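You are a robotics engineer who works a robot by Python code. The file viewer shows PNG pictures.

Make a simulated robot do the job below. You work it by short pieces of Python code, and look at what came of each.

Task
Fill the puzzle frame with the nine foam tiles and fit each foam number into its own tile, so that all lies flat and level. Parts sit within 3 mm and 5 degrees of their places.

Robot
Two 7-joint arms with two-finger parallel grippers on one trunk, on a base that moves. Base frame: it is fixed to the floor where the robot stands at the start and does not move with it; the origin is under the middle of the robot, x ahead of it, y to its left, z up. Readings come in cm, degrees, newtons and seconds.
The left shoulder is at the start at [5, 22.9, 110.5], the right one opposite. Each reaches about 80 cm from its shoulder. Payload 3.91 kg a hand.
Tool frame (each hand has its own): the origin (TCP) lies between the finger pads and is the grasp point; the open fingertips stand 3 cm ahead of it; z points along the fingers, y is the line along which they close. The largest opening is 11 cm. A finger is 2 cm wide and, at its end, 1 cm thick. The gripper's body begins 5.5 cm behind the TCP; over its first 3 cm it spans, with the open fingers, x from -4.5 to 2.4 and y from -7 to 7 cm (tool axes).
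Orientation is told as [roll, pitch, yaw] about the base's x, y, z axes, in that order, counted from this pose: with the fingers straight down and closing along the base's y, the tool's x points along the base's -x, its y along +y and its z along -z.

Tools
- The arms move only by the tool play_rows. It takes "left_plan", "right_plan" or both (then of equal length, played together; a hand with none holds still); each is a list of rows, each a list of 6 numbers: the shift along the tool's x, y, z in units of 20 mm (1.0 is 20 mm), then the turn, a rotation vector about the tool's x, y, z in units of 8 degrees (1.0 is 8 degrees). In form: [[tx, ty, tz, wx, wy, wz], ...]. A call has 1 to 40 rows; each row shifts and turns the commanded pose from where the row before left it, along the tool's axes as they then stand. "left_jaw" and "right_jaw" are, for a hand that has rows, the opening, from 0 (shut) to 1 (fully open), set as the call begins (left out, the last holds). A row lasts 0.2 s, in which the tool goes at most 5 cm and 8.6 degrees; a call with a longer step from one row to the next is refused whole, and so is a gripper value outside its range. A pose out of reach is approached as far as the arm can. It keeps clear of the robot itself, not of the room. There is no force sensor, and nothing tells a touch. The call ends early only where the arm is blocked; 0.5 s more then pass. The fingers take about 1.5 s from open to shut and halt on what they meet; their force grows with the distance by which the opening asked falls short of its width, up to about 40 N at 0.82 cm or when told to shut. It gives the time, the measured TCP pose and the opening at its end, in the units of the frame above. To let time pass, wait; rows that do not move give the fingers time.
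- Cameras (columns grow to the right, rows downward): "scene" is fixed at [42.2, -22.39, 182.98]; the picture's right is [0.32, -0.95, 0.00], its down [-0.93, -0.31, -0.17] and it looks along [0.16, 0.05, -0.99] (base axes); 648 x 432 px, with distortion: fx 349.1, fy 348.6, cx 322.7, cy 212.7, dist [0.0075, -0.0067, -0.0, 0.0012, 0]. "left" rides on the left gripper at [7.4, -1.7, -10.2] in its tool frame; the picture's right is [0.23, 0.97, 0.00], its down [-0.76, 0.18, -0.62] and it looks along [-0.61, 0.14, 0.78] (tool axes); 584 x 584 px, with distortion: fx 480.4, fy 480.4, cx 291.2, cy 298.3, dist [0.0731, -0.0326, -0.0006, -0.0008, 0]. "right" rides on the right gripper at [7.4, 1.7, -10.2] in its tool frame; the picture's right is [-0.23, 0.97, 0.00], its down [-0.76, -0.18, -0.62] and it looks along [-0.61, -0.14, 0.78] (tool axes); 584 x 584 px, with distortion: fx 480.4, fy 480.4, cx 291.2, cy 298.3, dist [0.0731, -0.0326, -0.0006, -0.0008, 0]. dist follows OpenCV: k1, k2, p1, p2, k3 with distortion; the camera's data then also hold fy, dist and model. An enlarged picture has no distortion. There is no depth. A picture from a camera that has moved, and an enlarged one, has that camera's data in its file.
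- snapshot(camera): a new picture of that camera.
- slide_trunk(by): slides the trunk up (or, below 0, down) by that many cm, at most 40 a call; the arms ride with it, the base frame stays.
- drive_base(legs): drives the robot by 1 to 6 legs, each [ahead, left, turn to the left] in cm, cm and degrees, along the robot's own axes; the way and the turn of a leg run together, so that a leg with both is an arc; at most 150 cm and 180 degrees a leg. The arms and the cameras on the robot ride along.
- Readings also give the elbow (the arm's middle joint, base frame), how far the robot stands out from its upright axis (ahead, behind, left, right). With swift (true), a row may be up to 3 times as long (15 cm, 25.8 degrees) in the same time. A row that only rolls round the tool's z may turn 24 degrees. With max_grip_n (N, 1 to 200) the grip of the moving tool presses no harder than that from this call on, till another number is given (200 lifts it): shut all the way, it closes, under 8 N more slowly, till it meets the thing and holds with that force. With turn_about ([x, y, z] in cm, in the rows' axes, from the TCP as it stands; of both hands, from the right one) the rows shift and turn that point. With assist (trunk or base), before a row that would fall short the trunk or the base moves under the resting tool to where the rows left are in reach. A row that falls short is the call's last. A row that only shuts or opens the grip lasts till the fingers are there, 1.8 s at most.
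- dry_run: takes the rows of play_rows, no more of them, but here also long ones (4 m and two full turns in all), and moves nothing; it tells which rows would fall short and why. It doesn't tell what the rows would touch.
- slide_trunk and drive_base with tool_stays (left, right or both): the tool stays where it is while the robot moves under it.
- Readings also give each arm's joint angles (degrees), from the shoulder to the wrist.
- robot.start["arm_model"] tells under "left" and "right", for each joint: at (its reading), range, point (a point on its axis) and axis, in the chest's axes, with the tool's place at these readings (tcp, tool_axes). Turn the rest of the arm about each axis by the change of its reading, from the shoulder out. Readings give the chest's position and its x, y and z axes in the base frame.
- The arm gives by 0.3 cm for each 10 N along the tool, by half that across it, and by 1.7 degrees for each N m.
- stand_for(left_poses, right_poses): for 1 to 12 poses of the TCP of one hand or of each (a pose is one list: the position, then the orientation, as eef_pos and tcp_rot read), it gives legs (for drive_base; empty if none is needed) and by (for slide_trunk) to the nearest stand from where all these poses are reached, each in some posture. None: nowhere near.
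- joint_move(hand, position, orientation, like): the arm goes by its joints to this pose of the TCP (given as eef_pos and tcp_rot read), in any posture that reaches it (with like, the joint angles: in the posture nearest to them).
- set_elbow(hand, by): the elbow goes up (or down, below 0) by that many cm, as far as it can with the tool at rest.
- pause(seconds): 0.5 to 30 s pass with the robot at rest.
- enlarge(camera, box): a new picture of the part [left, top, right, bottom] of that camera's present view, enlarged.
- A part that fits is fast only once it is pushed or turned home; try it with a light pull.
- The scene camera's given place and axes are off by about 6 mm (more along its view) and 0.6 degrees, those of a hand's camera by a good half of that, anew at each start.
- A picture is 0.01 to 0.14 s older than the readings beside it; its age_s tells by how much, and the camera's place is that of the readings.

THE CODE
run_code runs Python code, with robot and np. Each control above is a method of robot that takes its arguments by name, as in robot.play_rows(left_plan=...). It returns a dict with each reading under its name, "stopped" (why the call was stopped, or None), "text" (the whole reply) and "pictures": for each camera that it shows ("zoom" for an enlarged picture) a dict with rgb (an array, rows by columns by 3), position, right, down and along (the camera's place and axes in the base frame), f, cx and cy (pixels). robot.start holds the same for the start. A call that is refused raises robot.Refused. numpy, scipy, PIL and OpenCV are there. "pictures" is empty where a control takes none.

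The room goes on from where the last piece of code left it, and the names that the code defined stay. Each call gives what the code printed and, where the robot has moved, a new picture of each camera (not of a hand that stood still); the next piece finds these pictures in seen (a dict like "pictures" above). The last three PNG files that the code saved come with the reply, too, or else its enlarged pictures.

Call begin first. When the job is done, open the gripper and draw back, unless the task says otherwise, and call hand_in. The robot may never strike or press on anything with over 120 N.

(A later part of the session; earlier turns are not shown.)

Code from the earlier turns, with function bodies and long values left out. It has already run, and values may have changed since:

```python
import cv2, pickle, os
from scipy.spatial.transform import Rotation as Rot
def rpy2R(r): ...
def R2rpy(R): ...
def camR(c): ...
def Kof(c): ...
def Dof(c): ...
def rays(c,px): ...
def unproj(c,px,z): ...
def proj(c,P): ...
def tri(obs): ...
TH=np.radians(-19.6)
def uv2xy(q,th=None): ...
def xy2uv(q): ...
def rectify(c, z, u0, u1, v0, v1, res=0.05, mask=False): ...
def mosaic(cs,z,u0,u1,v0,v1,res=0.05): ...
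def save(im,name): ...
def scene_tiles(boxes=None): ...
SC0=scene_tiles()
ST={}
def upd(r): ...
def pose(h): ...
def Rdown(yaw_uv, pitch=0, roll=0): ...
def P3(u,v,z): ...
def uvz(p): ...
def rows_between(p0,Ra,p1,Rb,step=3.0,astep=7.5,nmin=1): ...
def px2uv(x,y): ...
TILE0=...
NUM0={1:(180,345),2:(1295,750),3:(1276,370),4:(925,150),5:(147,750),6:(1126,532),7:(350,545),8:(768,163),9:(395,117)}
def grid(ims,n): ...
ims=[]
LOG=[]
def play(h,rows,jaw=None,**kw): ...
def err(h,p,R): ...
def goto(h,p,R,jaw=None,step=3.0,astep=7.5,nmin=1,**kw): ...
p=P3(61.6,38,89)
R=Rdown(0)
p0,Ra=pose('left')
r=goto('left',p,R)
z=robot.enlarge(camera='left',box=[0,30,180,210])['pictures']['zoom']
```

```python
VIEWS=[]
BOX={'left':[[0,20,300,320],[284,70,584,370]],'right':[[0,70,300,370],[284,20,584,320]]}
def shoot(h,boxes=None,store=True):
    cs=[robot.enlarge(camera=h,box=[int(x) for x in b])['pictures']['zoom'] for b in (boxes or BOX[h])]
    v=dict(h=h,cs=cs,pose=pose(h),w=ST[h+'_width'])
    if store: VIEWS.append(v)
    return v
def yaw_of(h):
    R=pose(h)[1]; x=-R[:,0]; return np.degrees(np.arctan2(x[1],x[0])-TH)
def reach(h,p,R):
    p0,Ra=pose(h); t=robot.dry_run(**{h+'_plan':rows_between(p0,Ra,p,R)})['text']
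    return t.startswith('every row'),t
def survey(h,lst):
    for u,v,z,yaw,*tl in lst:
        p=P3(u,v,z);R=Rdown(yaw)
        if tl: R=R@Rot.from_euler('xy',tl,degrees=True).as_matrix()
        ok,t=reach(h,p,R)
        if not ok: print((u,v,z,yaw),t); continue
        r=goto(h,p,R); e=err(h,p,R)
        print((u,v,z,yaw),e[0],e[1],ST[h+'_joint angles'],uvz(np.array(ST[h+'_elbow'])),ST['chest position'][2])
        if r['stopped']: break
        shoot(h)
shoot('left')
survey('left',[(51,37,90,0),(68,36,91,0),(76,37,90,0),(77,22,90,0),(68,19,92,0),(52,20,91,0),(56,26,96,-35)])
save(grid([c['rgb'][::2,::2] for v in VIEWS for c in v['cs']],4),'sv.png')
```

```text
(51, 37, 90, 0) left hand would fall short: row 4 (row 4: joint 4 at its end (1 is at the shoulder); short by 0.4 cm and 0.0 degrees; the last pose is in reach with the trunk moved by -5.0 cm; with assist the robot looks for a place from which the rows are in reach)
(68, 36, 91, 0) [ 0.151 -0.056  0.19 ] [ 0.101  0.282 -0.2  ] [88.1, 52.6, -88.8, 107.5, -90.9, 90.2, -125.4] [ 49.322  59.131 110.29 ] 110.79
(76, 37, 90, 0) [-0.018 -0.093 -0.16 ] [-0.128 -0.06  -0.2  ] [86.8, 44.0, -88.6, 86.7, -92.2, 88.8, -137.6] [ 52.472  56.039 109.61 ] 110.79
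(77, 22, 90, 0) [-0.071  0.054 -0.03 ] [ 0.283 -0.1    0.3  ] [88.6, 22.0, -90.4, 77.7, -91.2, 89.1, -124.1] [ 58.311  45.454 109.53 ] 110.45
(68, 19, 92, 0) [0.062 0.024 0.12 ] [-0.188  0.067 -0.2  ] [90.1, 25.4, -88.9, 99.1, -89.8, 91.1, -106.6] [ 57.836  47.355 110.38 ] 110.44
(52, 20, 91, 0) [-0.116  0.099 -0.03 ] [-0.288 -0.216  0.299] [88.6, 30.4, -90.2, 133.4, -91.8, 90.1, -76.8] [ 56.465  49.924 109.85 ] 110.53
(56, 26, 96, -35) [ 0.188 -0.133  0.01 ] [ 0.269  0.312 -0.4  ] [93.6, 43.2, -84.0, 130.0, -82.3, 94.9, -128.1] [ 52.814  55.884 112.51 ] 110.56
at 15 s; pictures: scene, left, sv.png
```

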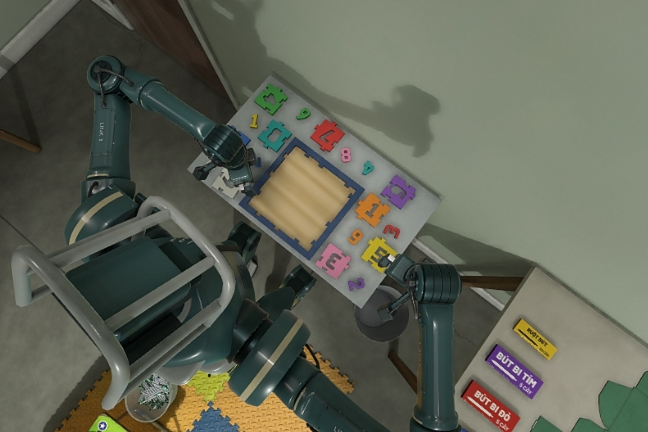

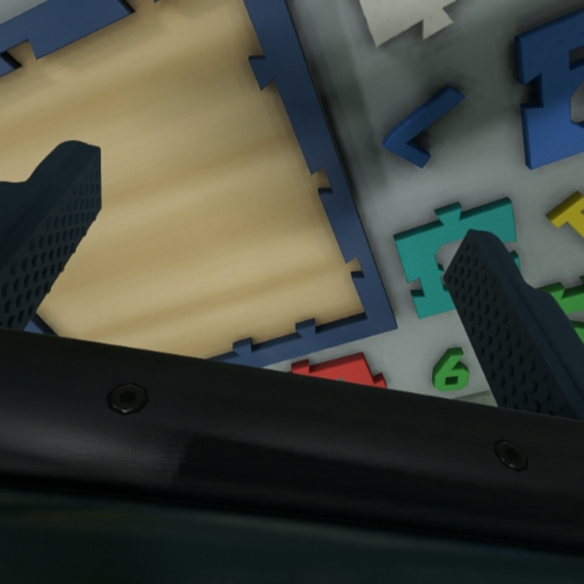

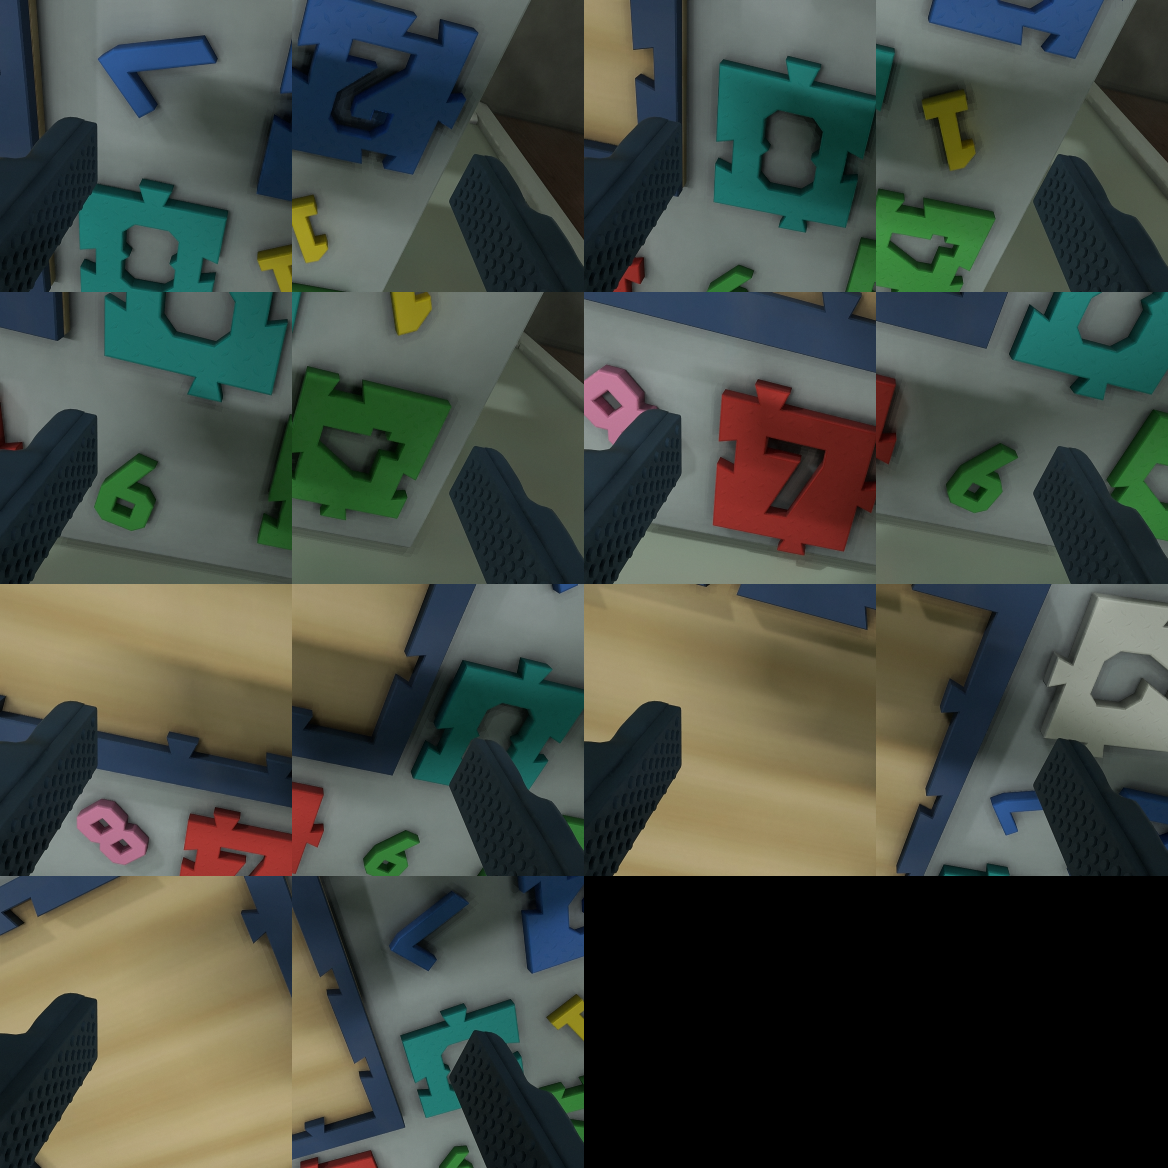

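```python
print(np.array([l['right_eef_pos']+l['right_tcp_rot'] for h,l in LOG]))
CMD={}
def sync(h): CMD[h]=pose(h)
def goto(h,p,R,jaw=None,step=3.0,astep=7.5,nmin=1,**kw):
    p0,Ra=CMD[h]; p=np.array(p,float)
    rows=rows_between(p0,Ra,p,R,step,astep,nmin)
    for i in range(0,len(rows),40):
        r=play(h,rows[i:i+40],jaw,**kw)
        if r['stopped']:
            sync(h); return r
    CMD[h]=(p,R)
    return r
def reach(h,p,R):
    p0,Ra=CMD[h]; t=robot.dry_run(**{h+'_plan':rows_between(p0,Ra,p,R)})['text']
    return t.startswith('every row'),t
sync('left');sync('right')
n0=len(VIEWS)
survey('left',[(54,33,97,0),(54,36,92,45),(52.5,31,89,90),(61,30,89,90),(72,30,92,90),(78,33,89,90),(70,30,95,135),(68,34,89,180),(58,36,91,180),(56,24,98,135),(62,20,92,90),(70,27,86,45)])
save(grid([c['rgb'][::2,::2] for v in VIEWS[n0:] for c in v['cs']],6),'sv.png')
```

```text
[[ 47.21 -39.36 108.46   0.     0.1  -19.6 ]
 [ 47.19 -39.35 108.41   0.     0.1  -19.6 ]
 [ 47.19 -39.35 108.41   0.     0.1  -19.6 ]
 [ 47.31 -39.29 108.43   0.     0.1  -19.6 ]
 [ 47.31 -39.31 108.42   0.     0.1  -19.6 ]
 [ 47.3  -39.3  108.43   0.     0.1  -19.6 ]
 [ 47.3  -39.3  108.42   0.     0.1  -19.6 ]]
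(54, 33, 97, 0) [-0.166  0.075 -0.11 ] [-0.194 -0.25   0.5  ] [94.7, 60.2, -82.0, 137.9, -79.7, 96.2, -101.2] [ 46.039  62.092 112.43 ] 110.56
(54, 36, 92, 45) [-0.194 -0.132 -0.04 ] [ 0.133 -0.047  0.1  ] [89.1, 67.4, -88.6, 139.3, -89.9, 90.7, -63.2] [ 42.418  63.764 110.66 ] 110.75
(52.5, 31, 89, 90) [ 0.02  -0.017 -0.08 ] [ 0.028 -0.222  0.3  ] [86.8, 56.4, -92.5, 141.0, -95.2, 88.3, -5.1] [ 47.523  60.635 109.21 ] 110.27
(61, 30, 89, 90) [-0.172 -0.05  -0.1  ] [ 0.155 -0.161 -0.   ] [86.6, 49.5, -90.8, 123.1, -93.7, 88.5, -16.4] [ 50.463  58.253 108.95 ] 110.27
(72, 30, 92, 90) [-0.216 -0.055  0.11 ] [ 0.155 -0.161 -0.   ] [90.2, 39.7, -89.0, 97.0, -89.7, 91.2, -32.8] [ 53.939  54.067 110.63 ] 110.33
(78, 33, 89, 90) [-0.093  0.081 -0.05 ] [ 0.061 -0.128 -0.   ] [87.2, 36.1, -89.9, 80.3, -91.9, 88.2, -45.8] [ 54.759  52.628 108.96 ] 110.33
(70, 30, 95, 135) [-0.299  0.042 -0.02 ] [-0.318 -0.262  0.2  ] [92.1, 41.9, -86.9, 102.3, -87.6, 93.8, 15.5] [ 53.227  55.469 111.65 ] 110.75
(68, 34, 89, 180) [-0.083  0.099 -0.02 ] [-0.101 -0.283  0.   ] [88.9, 50.3, -92.2, 108.3, -91.9, 87.2, 58.1] [ 50.387  58.555 109.43 ] 109.94
(58, 36, 91, 180) [ 0.003 -0.145 -0.1  ] [-0.1   -0.283  0.1  ] [89.7, 63.9, -89.9, 131.2, -90.5, 89.8, 67.4] [ 44.278  62.834 109.78 ] 109.96
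(56, 24, 98, 135) [-0.073  0.097  0.12 ] [ 0.224 -0.004  0.5  ] [97.5, 38.9, -83.0, 128.2, -78.2, 95.7, 45.6] [ 53.866  53.882 113.74 ] 109.91
(62, 20, 92, 90) [ 0.026  0.027 -0.06 ] [0.222 0.027 0.   ] [91.1, 29.8, -89.2, 113.7, -88.6, 91.0, -6.1] [ 56.728  49.72  110.3  ] 109.88
(70, 27, 86, 45) [-0.072  0.108 -0.02 ] [-0.314 -0.039  0.2  ] [85.3, 37.1, -92.8, 100.1, -94.7, 84.8, -71.6] [ 54.84   52.817 107.61 ] 109.88
at 34 s; pictures: scene, left, sv.png
```

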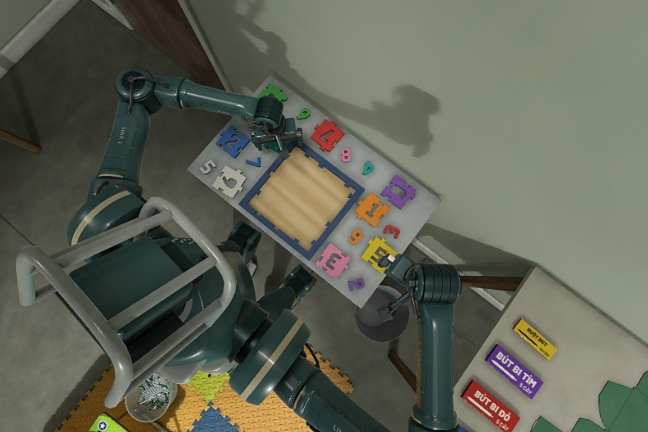

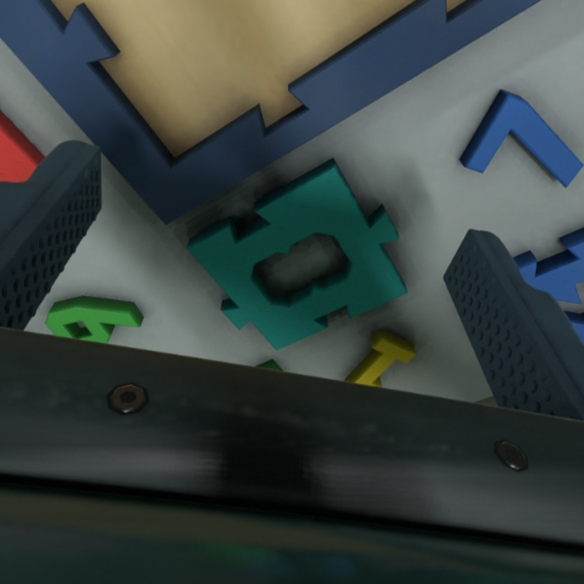

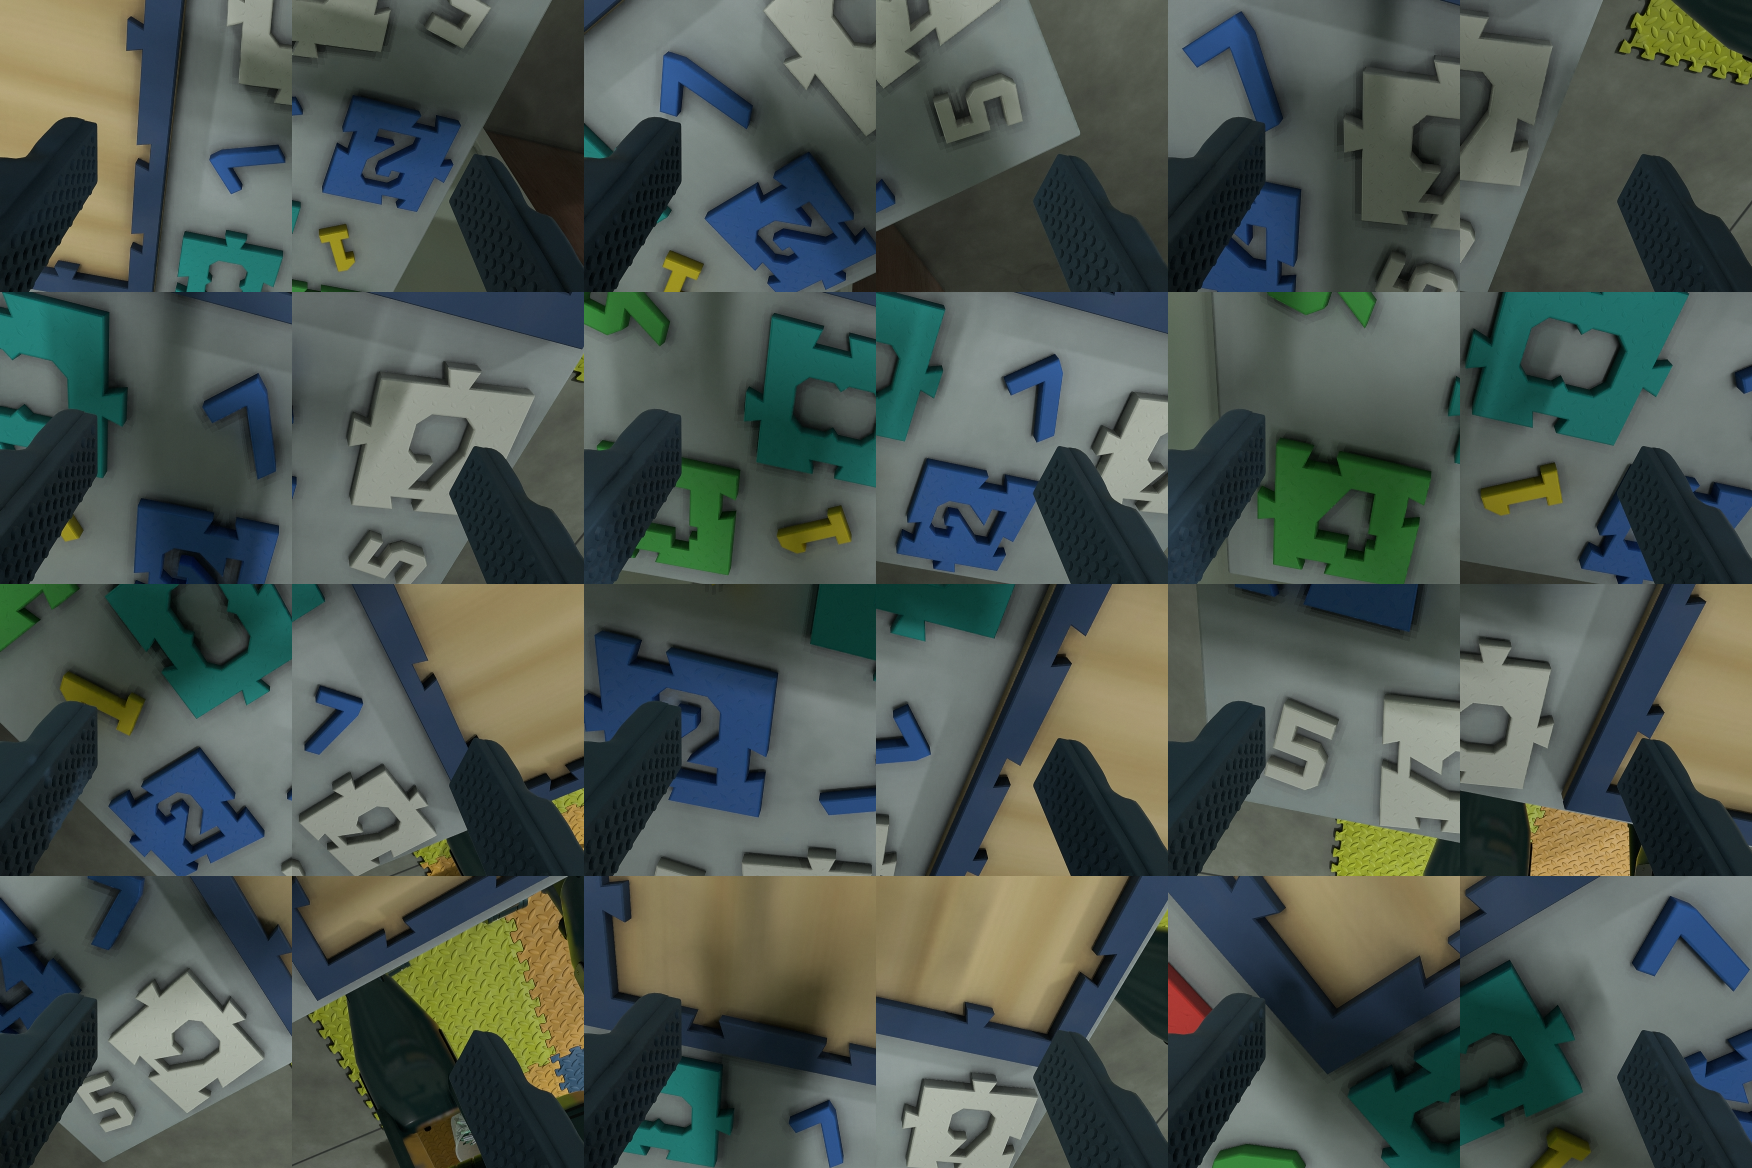

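```python
PARK={'left':(P3(60,46,102),Rdown(0)),'right':(P3(60,-21,102),Rdown(0))}
goto('left',P3(68,30,96),Rdown(20)); goto('left',*PARK['left'])
n0=len(VIEWS)
survey('right',[(55,-12,95,0),(62,-12,90,0),(70,-9,91,0),(77,-9,90,0),(77,6,90,0),(68,5,92,0),(53,0,91,0)])
print([l for l in LOG[-1][1].items() if 'allow' in l[0]])
save(grid([c['rgb'][::2,::2] for v in VIEWS[n0:] for c in v['cs']],4),'sv.png')
```

```text
(55, -12, 95, 0) [-0.081 -0.035 -0.1  ] [-0.061  0.128  0.   ] [-25.8, 127.2, 26.1, 136.4, -69.1, 63.6, -121.8] [ 38.832 -34.078 126.69 ] 109.88
(62, -12, 90, 0) [ 0.022 -0.159 -0.1  ] [ 0.034  0.094 -0.   ] [-42.6, 134.9, 28.8, 122.0, -71.7, 55.6, -126.3] [ 45.454 -31.243 125.22 ] 109.88
(70, -9, 91, 0) [-0.023 -0.04  -0.08 ] [ 0.034  0.094 -0.   ] [-53.7, 143.3, 40.3, 103.4, -64.8, 60.9, -132.7] [ 50.432 -27.336 123.72 ] 109.84
(77, -9, 90, 0) [-0.174 -0.075 -0.1  ] [ 0.094 -0.033  0.1  ] [-66.3, 147.2, 50.3, 84.0, -65.6, 67.8, -140.8] [ 54.179 -25.429 119.48 ] 109.89
(77, 6, 90, 0) right hand would fall short: row 1, 2, 3, 4, 5, 6 (row 1: joint 1, 2 at its end (1 is at the shoulder); short by 2.4 cm and 0.0 degrees; another posture of the arm reaches the last pose; with assist the robot looks for a place from which the rows are in reach)
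(68, 5, 92, 0) right hand would fall short: row 2, 3, 4, 5, 6 (row 2: joint 1, 2 at its end (1 is at the shoulder); short by 1.9 cm and 0.0 degrees; another posture of the arm reaches the last pose; with assist the robot looks for a place from which the rows are in reach)
(53, 0, 91, 0) [-0.221 -0.091 -0.07 ] [0.128 0.061 0.1  ] [-53.4, 145.7, 53.2, 137.4, -78.1, 59.6, -89.9] [ 50.99  -26.161 124.79 ] 109.86
[("right joints allow a turn about the tool's z of", [260.0, -80.0])]
at 46 s; pictures: scene, right, left, sv.png
```

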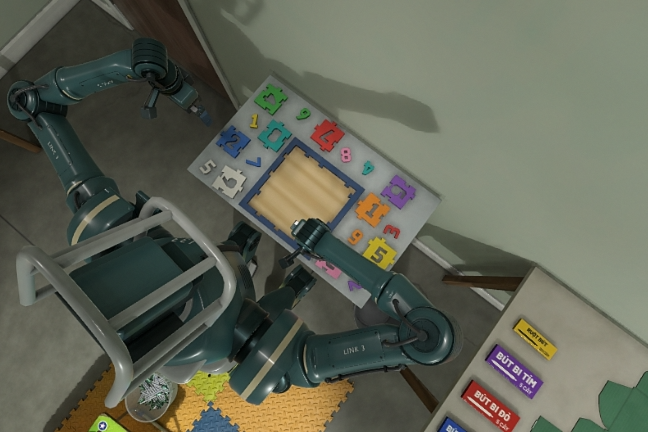

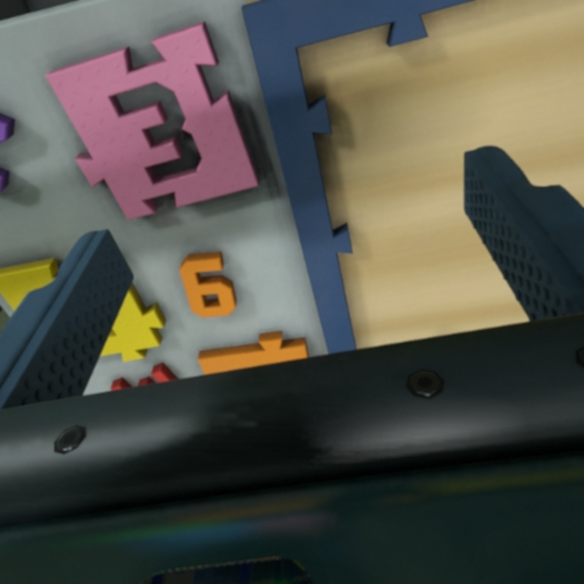

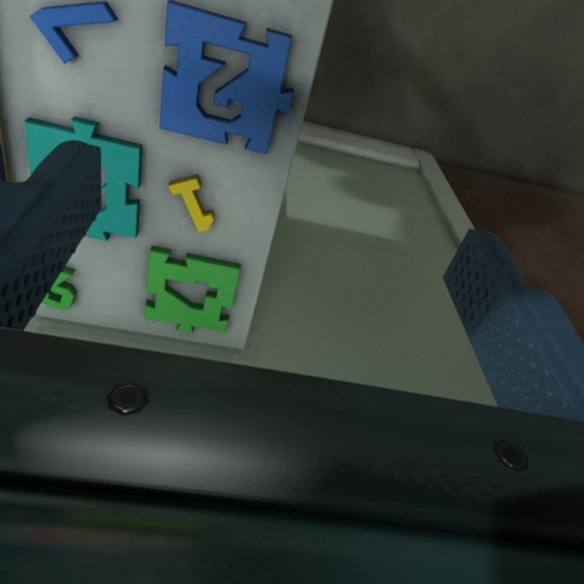

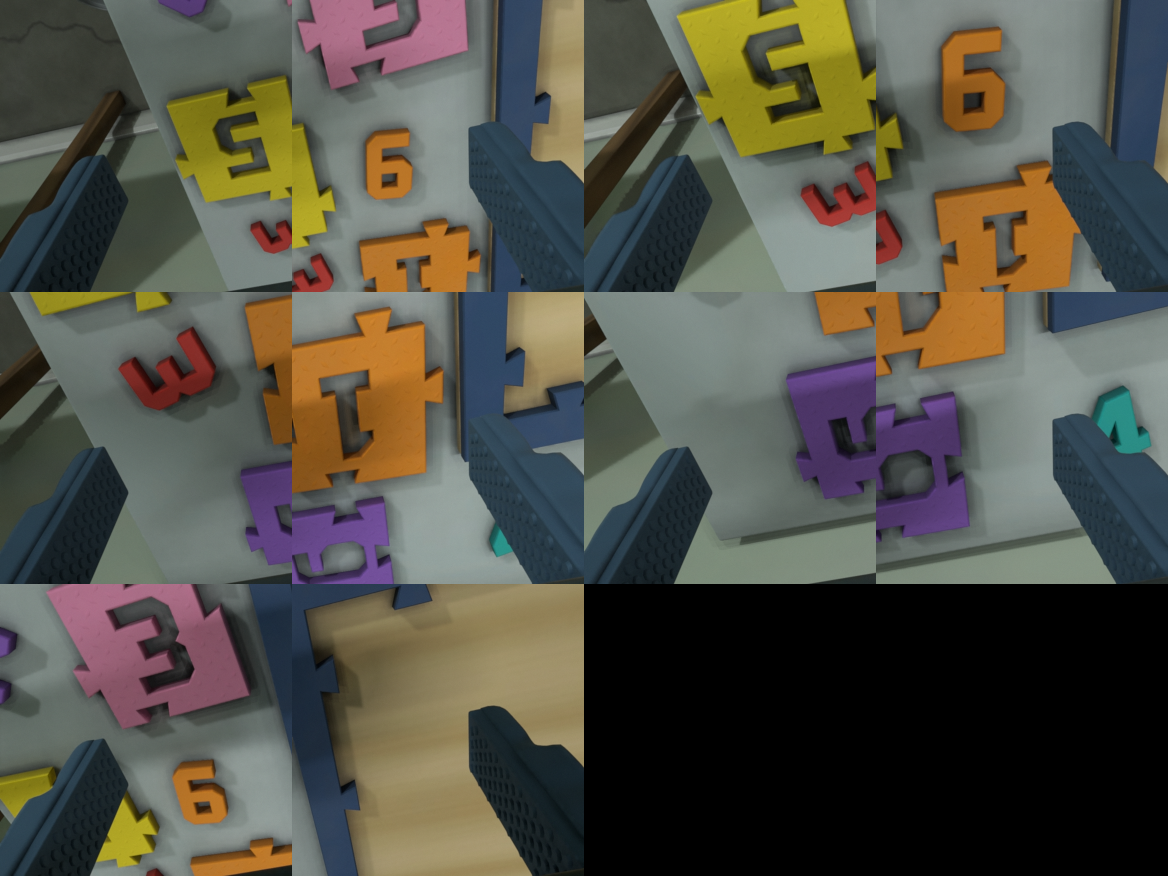

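```python
AM=robot.start['arm_model']
def fk(h,q,full=False):
    m=AM[h]; R=np.eye(3); t=np.zeros(3); pts=[]
    for a,pt,ax,qq in zip(m['at'],m['point'],m['axis'],q):
        pts.append(R@np.array(pt)+t)
        ax=np.array(ax)/np.linalg.norm(ax); Rj=Rot.from_rotvec(ax*np.radians(qq-a)).as_matrix()
        t=t+R@(np.array(pt)-Rj@pt); R=R@Rj
    p=R@np.array(m['tcp'])+t; Rt=R@np.array(m['tool_axes']).T
    return (p,Rt,np.array(pts)) if full else (p,Rt)
print(fk('left',[88,45,-89,105,-91,90,-120],True))
for q in ([88,45,-89,105,-91,90,-120],[88,45,-89,105,91,-90,-120],[88,45,89,105,91,90,120]):
    print(q,fk('right',q,True))
```

```text
(array([ 44.912,  18.36 , -19.847]), array([[-1.   , -0.   , -0.007],
       [-0.   ,  1.   , -0.004],
       [ 0.007, -0.004, -1.   ]]), array([[ 5.   , 16.46 ,  0.   ],
       [ 5.   , 22.9  ,  0.   ],
       [11.571, 29.479, -0.234],
       [28.324, 43.403, -0.78 ],
       [34.856, 36.091, -0.842],
       [45.052, 18.429, -0.848],
       [45.016, 18.409, -6.348]]))
[88, 45, -89, 105, -91, 90, -120] (array([ 44.927, -18.356, -19.849]), array([[-1.   ,  0.   , -0.007],
       [ 0.   ,  1.   ,  0.004],
       [ 0.007,  0.004, -1.   ]]), array([[  5.   , -16.46 ,   0.   ],
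       [  5.   , -22.9  ,   0.   ],
       [ 11.575, -29.478,  -0.233],
       [ 28.326, -43.403,  -0.781],
       [ 34.857, -36.087,  -0.84 ],
       [ 45.064, -18.431,  -0.85 ],
       [ 45.022, -18.413,  -6.35 ]]))
[88, 45, -89, 105, 91, -90, -120] (array([ 44.34 , -18.034, -19.838]), array([[ 0.999, -0.001, -0.038],
       [ 0.   , -1.   ,  0.021],
       [-0.038, -0.021, -0.999]]), array([[  5.   , -16.46 ,   0.   ],
       [  5.   , -22.9  ,   0.   ],
       [ 11.575, -29.478,  -0.233],
       [ 28.326, -43.403,  -0.781],
       [ 34.857, -36.087,  -0.84 ],
       [ 45.057, -18.427,  -0.855],
       [ 44.852, -18.31 ,  -6.35 ]]))
[88, 45, 89, 105, 91, 90, 120] (array([ -0.179, -63.484, -18.272]), array([[-0.001,  0.999, -0.039],
       [ 1.   ,  0.   , -0.027],
       [-0.027, -0.039, -0.999]]), array([[  5.   , -16.46 ,   0.   ],
       [  5.   , -22.9  ,   0.   ],
       [ 11.575, -29.478,  -0.233],
       [ 25.49 , -46.241,  -0.685],
       [ 18.182, -52.768,  -0.256],
       [  0.543, -62.958,   0.707],
       [  0.334, -63.109,  -4.787]]))
at 46 s; pictures: none, as the robot has not moved
```

```python
goto('right',P3(60,-12,105),Rdown(0))
p=P3(62,-12,105);R=Rdown(0)
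r=upd(robot.joint_move(hand='right',position=[float(x) for x in p],orientation=[float(x) for x in R2rpy(R)],like=[100,55,-80,120,-80,100,-120]))
print(r['text']); CMD['right']=(p,R)
```

```text
time_s: 53.4
left_eef_pos: [71.81, 23.24, 101.82]
left_tcp_rot: [-0.1, 0.0, -19.3]
left_width: 10.99
left_joint angles: [100.9, 75.3, -81.0, 119.4, -77.8, 105.4, -134.0]
left_elbow: [58.19, 48.59, 112.52]
right_eef_pos: [54.35, -32.27, 104.96]
right_tcp_rot: [0.2, -0.1, -19.6]
right_width: 11.01
right_joint angles: [110.7, 60.0, -87.6, 115.9, -71.5, 103.3, -121.7]
right_elbow: [30.4, -48.77, 116.83]
trunk travel left (down, up): [-31.9, 18.4]
robot x, y, heading: [27.24, 4.46, -19.4]
stands out: [42.7, 29.5, 58.8, 55.0]
chest position: [26.88, 4.17, 110.26]
chest axes: [[0.9425, -0.3342, -0.0001], [0.3342, 0.9425, 0.0], [0.0001, -0.0001, 1.0]]
at 53 s; pictures: scene, right
```

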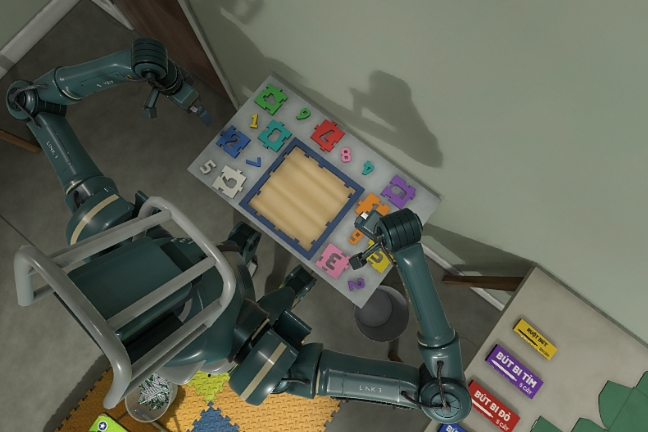

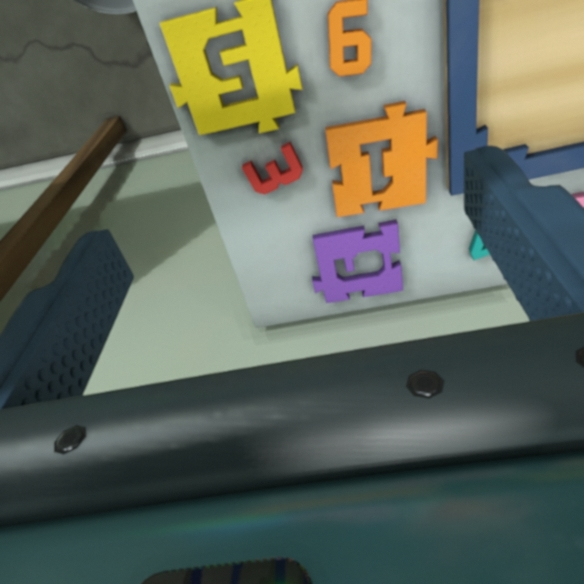

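```python
n0=len(VIEWS)
survey('right',[(77,-3,90,0),(77,7,90,0),(68,5,92,0),(56,-2,96,35),(54,-9,92,-45),(52.5,-4,89,-90),(61,-4,89,-90),(72,-4,92,-90),(78,-3,89,-90),(79,9,89,-90),(70,-4,95,-135),(68,-8,89,-180),(58,-11,91,-180),(56,2,98,-135),(62,5,92,-90),(70,-1,86,-45)])
save(grid([c['rgb'][::2,::2] for v in VIEWS[n0:] for c in v['cs']],6),'sv.png')
goto('right',P3(68,-8,97),Rdown(-20)); goto('right',*PARK['right'])
pickle.dump(VIEWS,open('VIEWS.pkl','wb'))
```

```text
(77, -3, 90, 0) [-0.124  0.015 -0.01 ] [0.006 0.316 0.   ] [92.4, 32.2, -96.2, 82.5, -87.2, 85.5, -129.9] [ 56.355 -24.803 111.24 ] 110.35
(77, 7, 90, 0) [-0.186  0.056 -0.12 ] [-0.027  0.222  0.   ] [91.6, 17.1, -95.1, 74.8, -87.3, 86.0, -122.4] [ 59.213 -17.416 110.94 ] 110.35
(68, 5, 92, 0) [-0.189 -0.088  0.12 ] [ 0.061 -0.128  0.   ] [94.2, 28.7, -94.0, 101.7, -86.9, 87.3, -107.1] [ 57.149 -23.066 112.07 ] 110.35
(56, -2, 96, 35) [-0.065  0.051 -0.08 ] [-0.017 -0.316 -0.1  ] [99.7, 48.0, -89.4, 131.9, -80.1, 91.4, -130.8] [ 50.841 -31.554 113.86 ] 110.05
(54, -9, 92, -45) [-0.125 -0.042  0.04 ] [ 0.043 -0.09   0.1  ] [96.1, 65.4, -95.1, 139.4, -88.1, 88.4, -61.2] [ 43.461 -37.302 111.89 ] 110.44
(52.5, -4, 89, -90) [-0.084 -0.052 -0.05 ] [ 0.162  0.154 -0.3  ] [93.6, 53.5, -99.6, 140.5, -93.6, 84.1, -2.8] [ 49.033 -33.514 110.79 ] 110.2
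(61, -4, 89, -90) [-0.038 -0.023  0.05 ] [0.167 0.471 0.1  ] [92.7, 49.1, -97.6, 122.7, -91.2, 84.5, -16.4] [ 50.826 -31.93  110.77 ] 110.2
(72, -4, 92, -90) [-0.006 -0.182  0.   ] [0.067 0.189 0.2  ] [94.5, 39.6, -95.1, 96.6, -86.5, 87.6, -33.3] [ 53.945 -28.23  112.2  ] 110.34
(78, -3, 89, -90) [-0.19  -0.045  0.08 ] [0.067 0.189 0.2  ] [90.7, 30.9, -95.6, 79.2, -88.2, 85.2, -41.8] [ 56.762 -24.127 110.51 ] 110.34
(79, 9, 89, -90) [-0.113 -0.017 -0.13 ] [-0.027  0.222  0.1  ] [89.8, 11.2, -94.6, 65.0, -88.0, 86.0, -36.1] [ 59.67  -13.899 110.39 ] 110.34
(70, -4, 95, -135) [-0.084 -0.009  0.03 ] [0.09  0.043 0.1  ] [96.6, 41.7, -93.3, 101.9, -84.8, 90.0, 15.2] [ 53.386 -28.896 113.71 ] 111.12
(68, -8, 89, -180) [-0.126 -0.112 -0.1  ] [ 0.188 -0.067 -0.2  ] [90.9, 50.1, -96.4, 108.0, -91.1, 84.2, 58.2] [ 50.398 -32.667 111.07 ] 110.79
(58, -11, 91, -180) [-0.022  0.033  0.05 ] [ 0.121 -0.256  0.   ] [92.5, 66.1, -94.4, 131.0, -90.7, 87.4, 65.1] [ 43.466 -37.524 111.18 ] 110.79
(56, 2, 98, -135) [-0.02 -0.08  0.01] [ 0.047  0.133 -0.   ] [100.8, 39.2, -87.5, 128.4, -77.6, 92.2, 44.6] [ 53.935 -28.053 115.62 ] 110.77
(62, 5, 92, -90) [-0.022 -0.042  0.06 ] [ 0.188 -0.067  0.1  ] [91.9, 31.9, -92.2, 114.9, -89.0, 88.1, -7.1] [ 56.107 -24.849 111.92 ] 111.08
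(70, -1, 86, -45) [-0.205 -0.196  0.08 ] [-0.09  -0.043 -0.1  ] [86.1, 36.7, -95.8, 99.7, -94.6, 82.6, -71.3] [ 55.082 -26.891 109.08 ] 111.08
at 82 s; pictures: scene, right, sv.png
```

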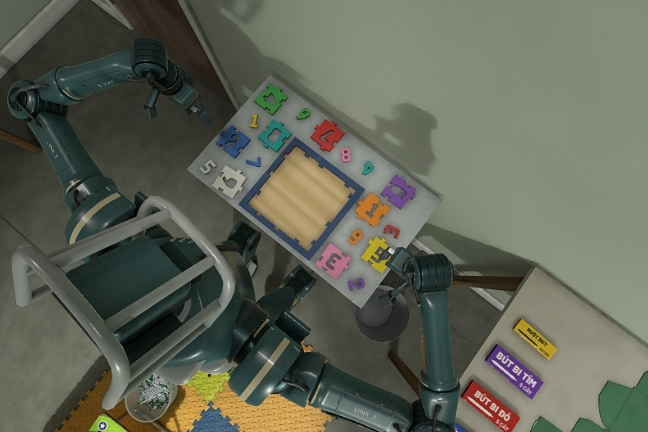

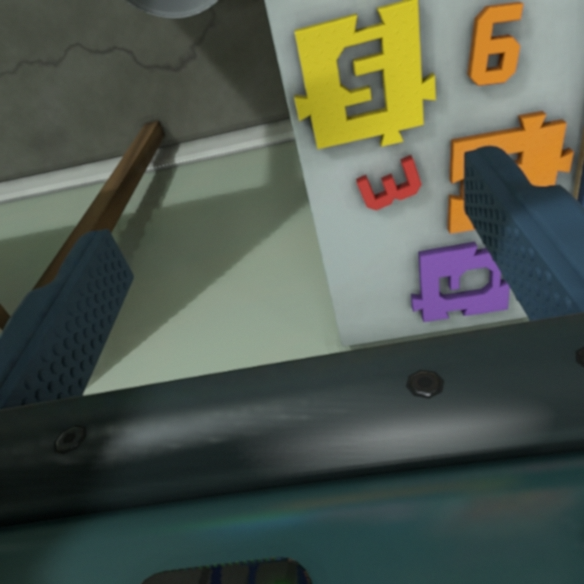

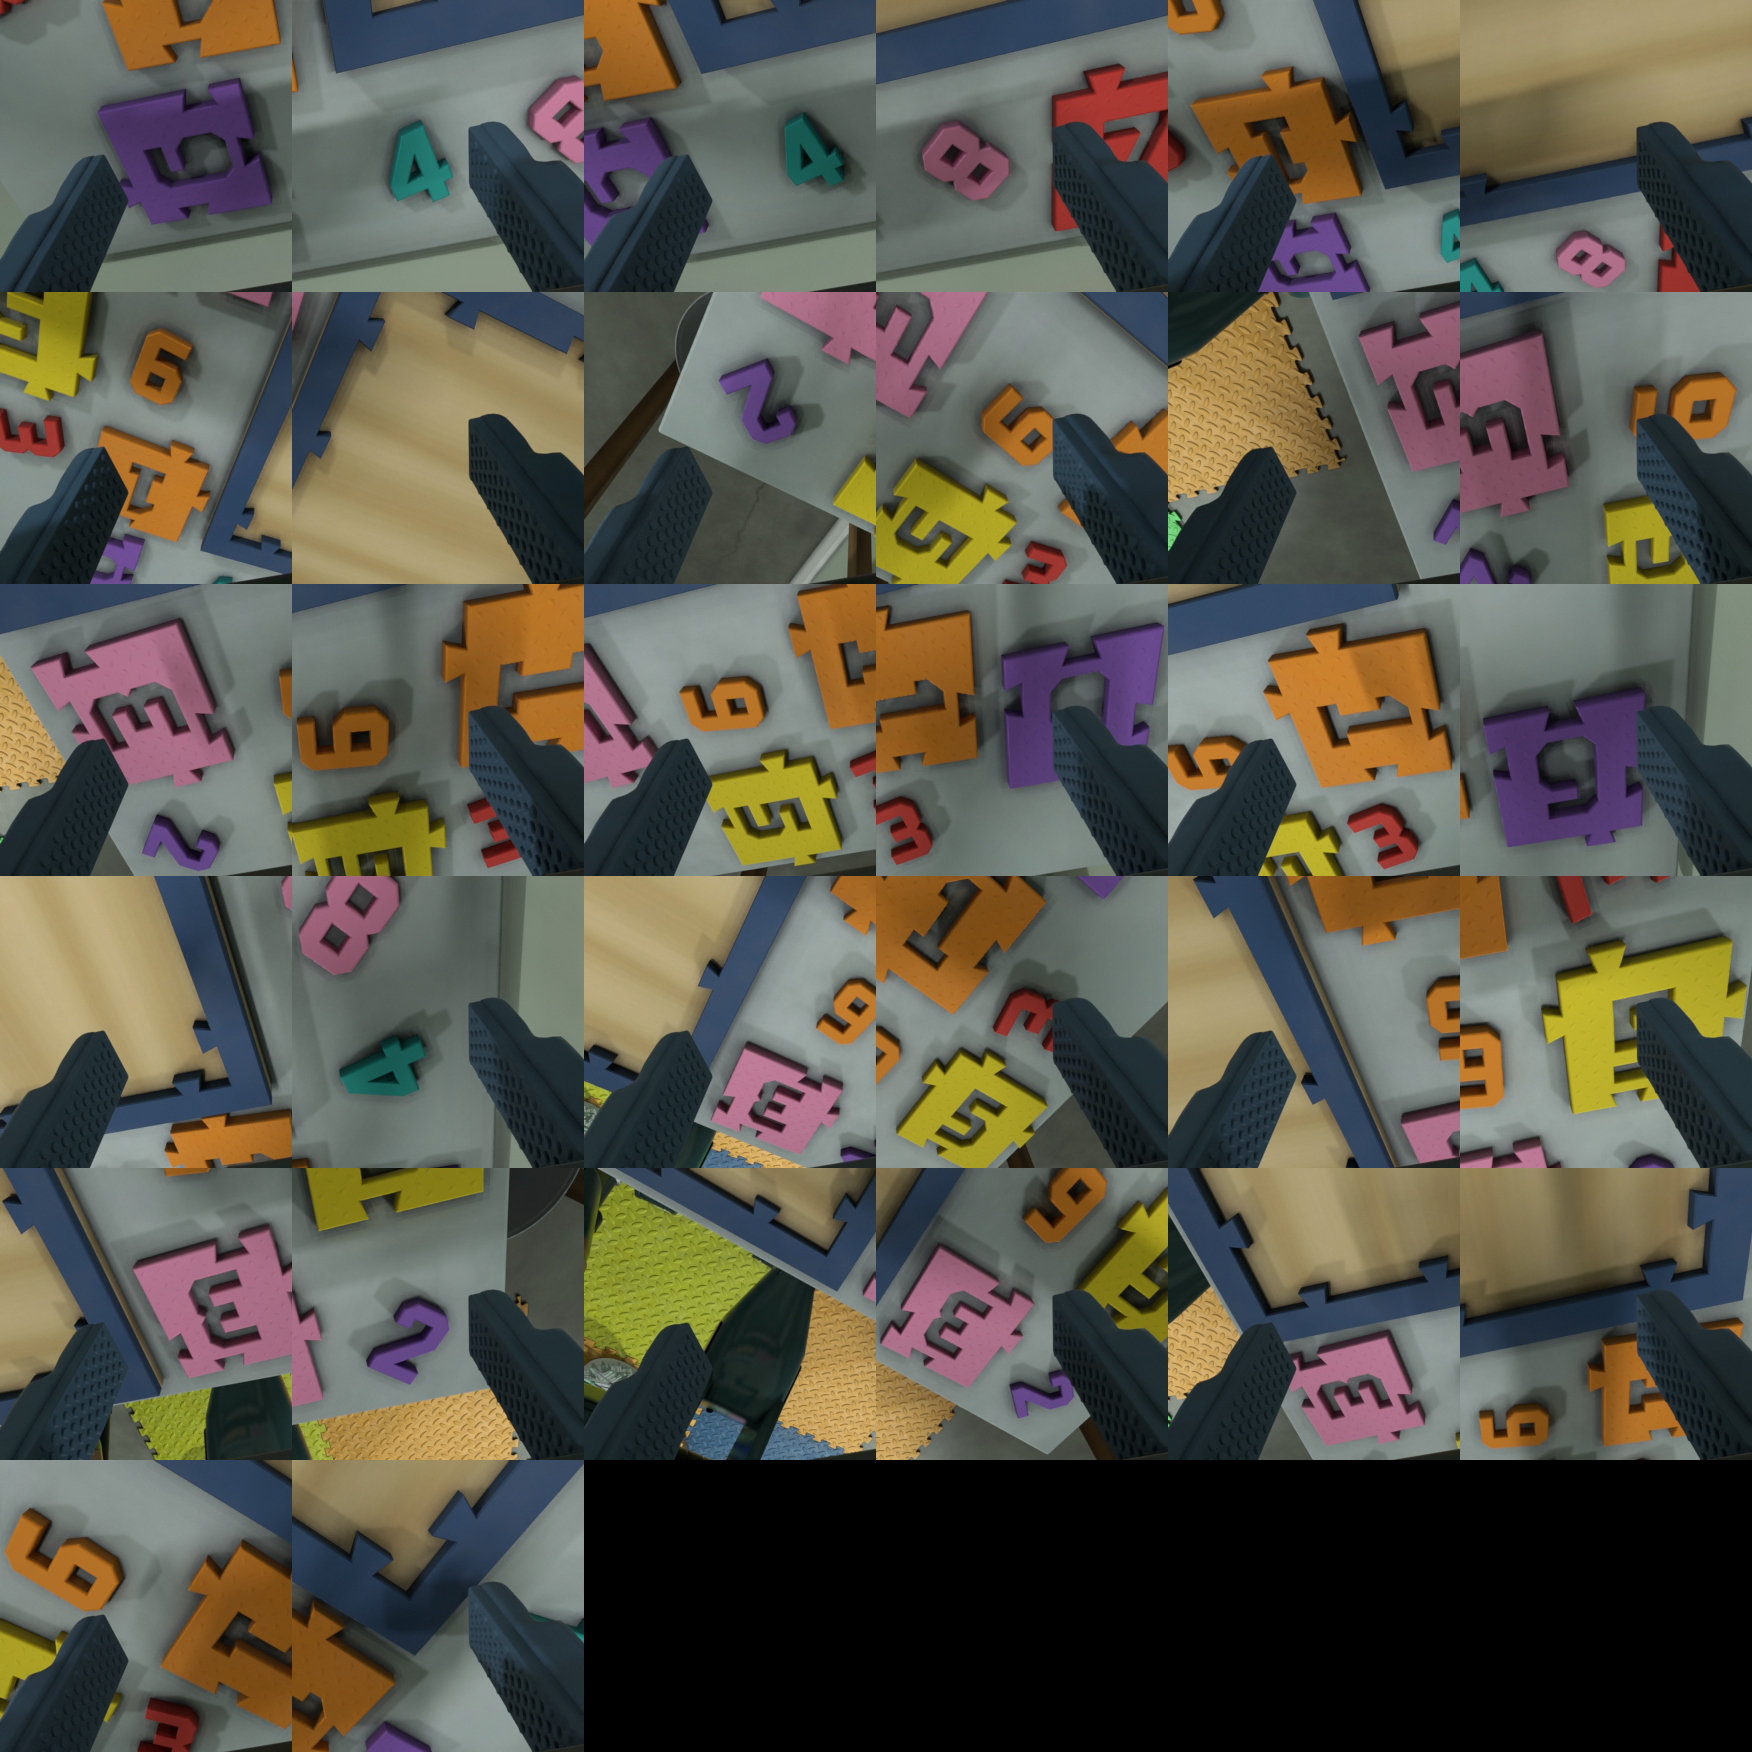

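```python
from scipy import ndimage as ndi
from scipy.optimize import least_squares
RAW={1:[[(146,44),(97,72),(81,133),(96,161),(133,141),(203,268),(166,289),(190,335),(317,266),(290,222),(253,243)]],
2:[[(596,60),(650,54),(734,120),(741,173),(692,236),(546,259),(624,321),(592,362),(448,252),(481,209),(651,187),(683,146),(630,106),(605,135),(562,103)]],
3:[[(878,131),(954,113),(985,132),(1003,102),(1080,85),(1122,112),(1153,255),(1101,266),(1077,145),(1016,158),(1031,232),(981,243),(965,169),(906,183),(933,304),(880,316),(849,178)]],
4:[[(107,467),(163,454),(178,512),(287,484),(300,538),(251,716),(181,735),(137,575),(106,583),(93,533),(123,526)],[(191,561),(245,546),(214,648)]],
5:[[(535,453),(694,480),(686,533),(572,511),(560,570),(644,585),(672,624),(655,720),(612,749),(477,722),(484,673),(605,695),(615,631),(505,609)]],
6:[[(958,454),(1066,466),(1098,505),(1074,709),(1033,743),(906,729),(911,676),(1017,688),(1022,627),(938,619),(906,580),(918,487)],[(976,511),(1039,516),(1033,581),(968,573)]],
7:[[(225,871),(337,1005),(297,1041),(72,1121),(35,1073),(258,994),(187,903)]],
8:[[(540,854),(590,856),(648,913),(647,946),(679,947),(734,1007),(733,1057),(659,1128),(607,1126),(548,1068),(549,1034),(517,1034),(459,975),(461,927)],[(560,905),(598,947),(553,992),(511,949)],[(638,993),(678,1032),(632,1076),(590,1035)]],
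9:[[(961,852),(1066,875),(1091,922),(1070,1020),(963,1137),(902,1123),(982,1024),(922,1012),(896,968),(916,877)],[(969,904),(1033,921),(1019,985),(953,970)]]}
NANG={1:28.5,2:-37.5,3:102,4:194.5,5:-10,6:174,7:-50,8:44,9:-13}
def rot2(a): a=np.radians(a); return np.array([[np.cos(a),-np.sin(a)],[np.sin(a),np.cos(a)]])
def area(p): return 0.5*np.sum(p[:,0]*np.roll(p[:,1],-1)-p[:,1]*np.roll(p[:,0],-1))
NUMP={};POSE={}
for k in range(1,10):
    r_,c_=divmod(k-1,3); u,v=px2uv(*NUM0[k]); loops=[]
    for L in RAW[k]:
        L=np.array(L,float)-[c_*400,r_*400]
        loops.append(np.c_[L[:,0]*0.016-3.2,3.2-L[:,1]*0.016]@rot2(NANG[k]))
    ce=(loops[0].max(0)+loops[0].min(0))/2; loops=[L-ce for L in loops]
    loops=[L if (area(L)>0)==(i==0) else L[::-1] for i,L in enumerate(loops)]
    d=rot2(NANG[k])@ce
    NUMP[k]=loops; POSE['n%d'%k]=np.array([u+d[1],v-d[0],NANG[k]]); print(k,np.ptp(loops[0],axis=0))
for k,(x,y,a) in TILE0.items(): POSE['t%d'%k]=np.array([*px2uv(x,y),a],float)
POSE['t9'][2]=-83.5; POSE['t6'][2]=-91;POSE['t7'][2]=179.5
POSE['f']=np.array([*px2uv(719.5,539),0.])
# edges top,right,bottom,left : (+1 tab/-1 notch, clockwise offset)
EDG={1:[(-1,1),(-1,0),(1,2),(1,-1)],2:[(-1,-2),(-1,1),(-1,2),(1,0)],3:[(-1,1),(-1,-2),(-1,2),(1,-1)],
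4:[(-1,-2),(-1,-2),(-1,2),(1,0)],5:[(1,-2),(1,-1),(-1,1),(1,2)],6:[(1,-2),(-1,2),(-1,0),(-1,1)],
7:[(1,-2),(1,0),(1,-1),(-1,1)],8:[(1,-1),(-1,-1),(1,0),(-1,0)],9:[(1,0),(-1,1),(-1,1),(1,1)]}
def cellxy(k,P): r_,c_=divmod(k-1,3); return np.array([(c_-1)*P,(1-r_)*P])
G=dict(h=3.87,a1=.52,b1=.82,d1=.88,a2=.66,b2=.93,d2=.88,s=.79,P=7.9,H=11.87,Ho=13.75,a3=.55,b3=.82,d3=.88,a4=.66,b4=.93,d4=.88,c=.07,t=1.0,tn=1.0,tf=1.0,tb=.4,z0=78.0)
def offset(L,c):
    e=np.roll(L,-1,0)-L; e/=np.linalg.norm(e,axis=1)[:,None]; n=np.c_[e[:,1],-e[:,0]]; m=np.roll(n,1,0)
    return L+c*(n+m)/(1+np.sum(n*m,1))[:,None]
def dove(o,ty,a,b,d,h): return [(o-a,h),(o-b,h+ty*d),(o+b,h+ty*d),(o+a,h)]
def shape(name,G,NUMP):
    if name[0]=='n': return NUMP[int(name[1])]
    out=[]
    if name[0]=='t':
        k=int(name[1]);h=G['h']
        for i,(ty,o) in enumerate(EDG[k]):
            j='1' if ty>0 else '2'
            out+=list(np.array([(-h,h)]+dove(o*G['s'],ty,G['a'+j],G['b'+j],G['d'+j],h))@rot2(-90*i).T)
        return [np.array(out)[::-1],offset(NUMP[k][0],G['c'])[::-1]]
    H=G['H']
    for i,ks in enumerate([(1,2,3),(3,6,9),(9,8,7),(7,4,1)]):
        pts=[(-H,H)]
        for m,k in enumerate(ks):
            ty,o=EDG[k][i]; j='4' if ty>0 else '3'
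            pts+=dove((m-1)*G['P']+o*G['s'],ty,G['a'+j],G['b'+j],G['d'+j],H)
        out+=list(np.array(pts)@rot2(-90*i).T)
    Ho=G['Ho']
    return [np.array([(-Ho,-Ho),(Ho,-Ho),(Ho,Ho),(-Ho,Ho)]),np.array(out)]
def thick(name,G): return G[{'t':'t','n':'tn','f':'tf'}[name[0]]]
def T_of(u,v,a,z):
    T=np.eye(4); T[:2,:2]=rot2(np.degrees(TH)-90+a); T[:3,3]=P3(u,v,z); return T
def uva(T): return np.r_[uvz(T[:3,3]),(np.degrees(np.arctan2(T[1,0],T[0,0])-TH)+90+180)%360-180,np.degrees(np.arccos(min(1,T[2,2])))]
def Tpart(name,POSE,G): return T_of(*POSE[name],G['z0']+(G['tb'] if name=='f' else 0))
def xf(T,P): return np.asarray(P)@T[:3,:3].T+T[:3,3]
def draw(c,items,im=None,col=(255,255,0),bottom=False):
    im=c['rgb'].copy() if im is None else im
    for name,T in items:
        for L in shape(name,G,NUMP):
            for z,cl in ([(0,(255,0,0))] if bottom else [])+[(thick(name,G),col)]:
                W=xf(T,np.c_[L,np.full(len(L),z)])
                if ((W-c['position'])@c['along']).min()<3: continue
                cv2.polylines(im,[np.round(proj(c,W)*16).astype(np.int32)],True,cl,1,cv2.LINE_AA,4)
    return im
def allparts(): return [(n,Tpart(n,POSE,G)) for n in POSE]
m=mosaic(SC0,79,43,88,-23,48)
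for name,T in allparts():
    for L in shape(name,G,NUMP):
        q=xy2uv(xf(T,np.c_[L,np.zeros(len(L))])[:,:2])
        cv2.polylines(m,[np.round(np.c_[(48-q[:,1])/.05,(88-q[:,0])/.05]*16).astype(np.int32)],True,(255,255,255),1,cv2.LINE_AA,4)
save(m,'top.png')
save(grid([draw(c,allparts()) for i in (0,8,25,30) for c in VIEWS[i]['cs']],4)[::1,::1],'ov.png')
```

```text
1 [2.313 4.428]
2 [2.954 4.481]
3 [2.95  4.502]
4 [3.201 4.448]
5 [2.826 4.466]
6 [2.93  4.473]
7 [2.824 4.446]
8 [2.874 4.519]
9 [2.916 4.457]
at 82 s; pictures: top.png
```

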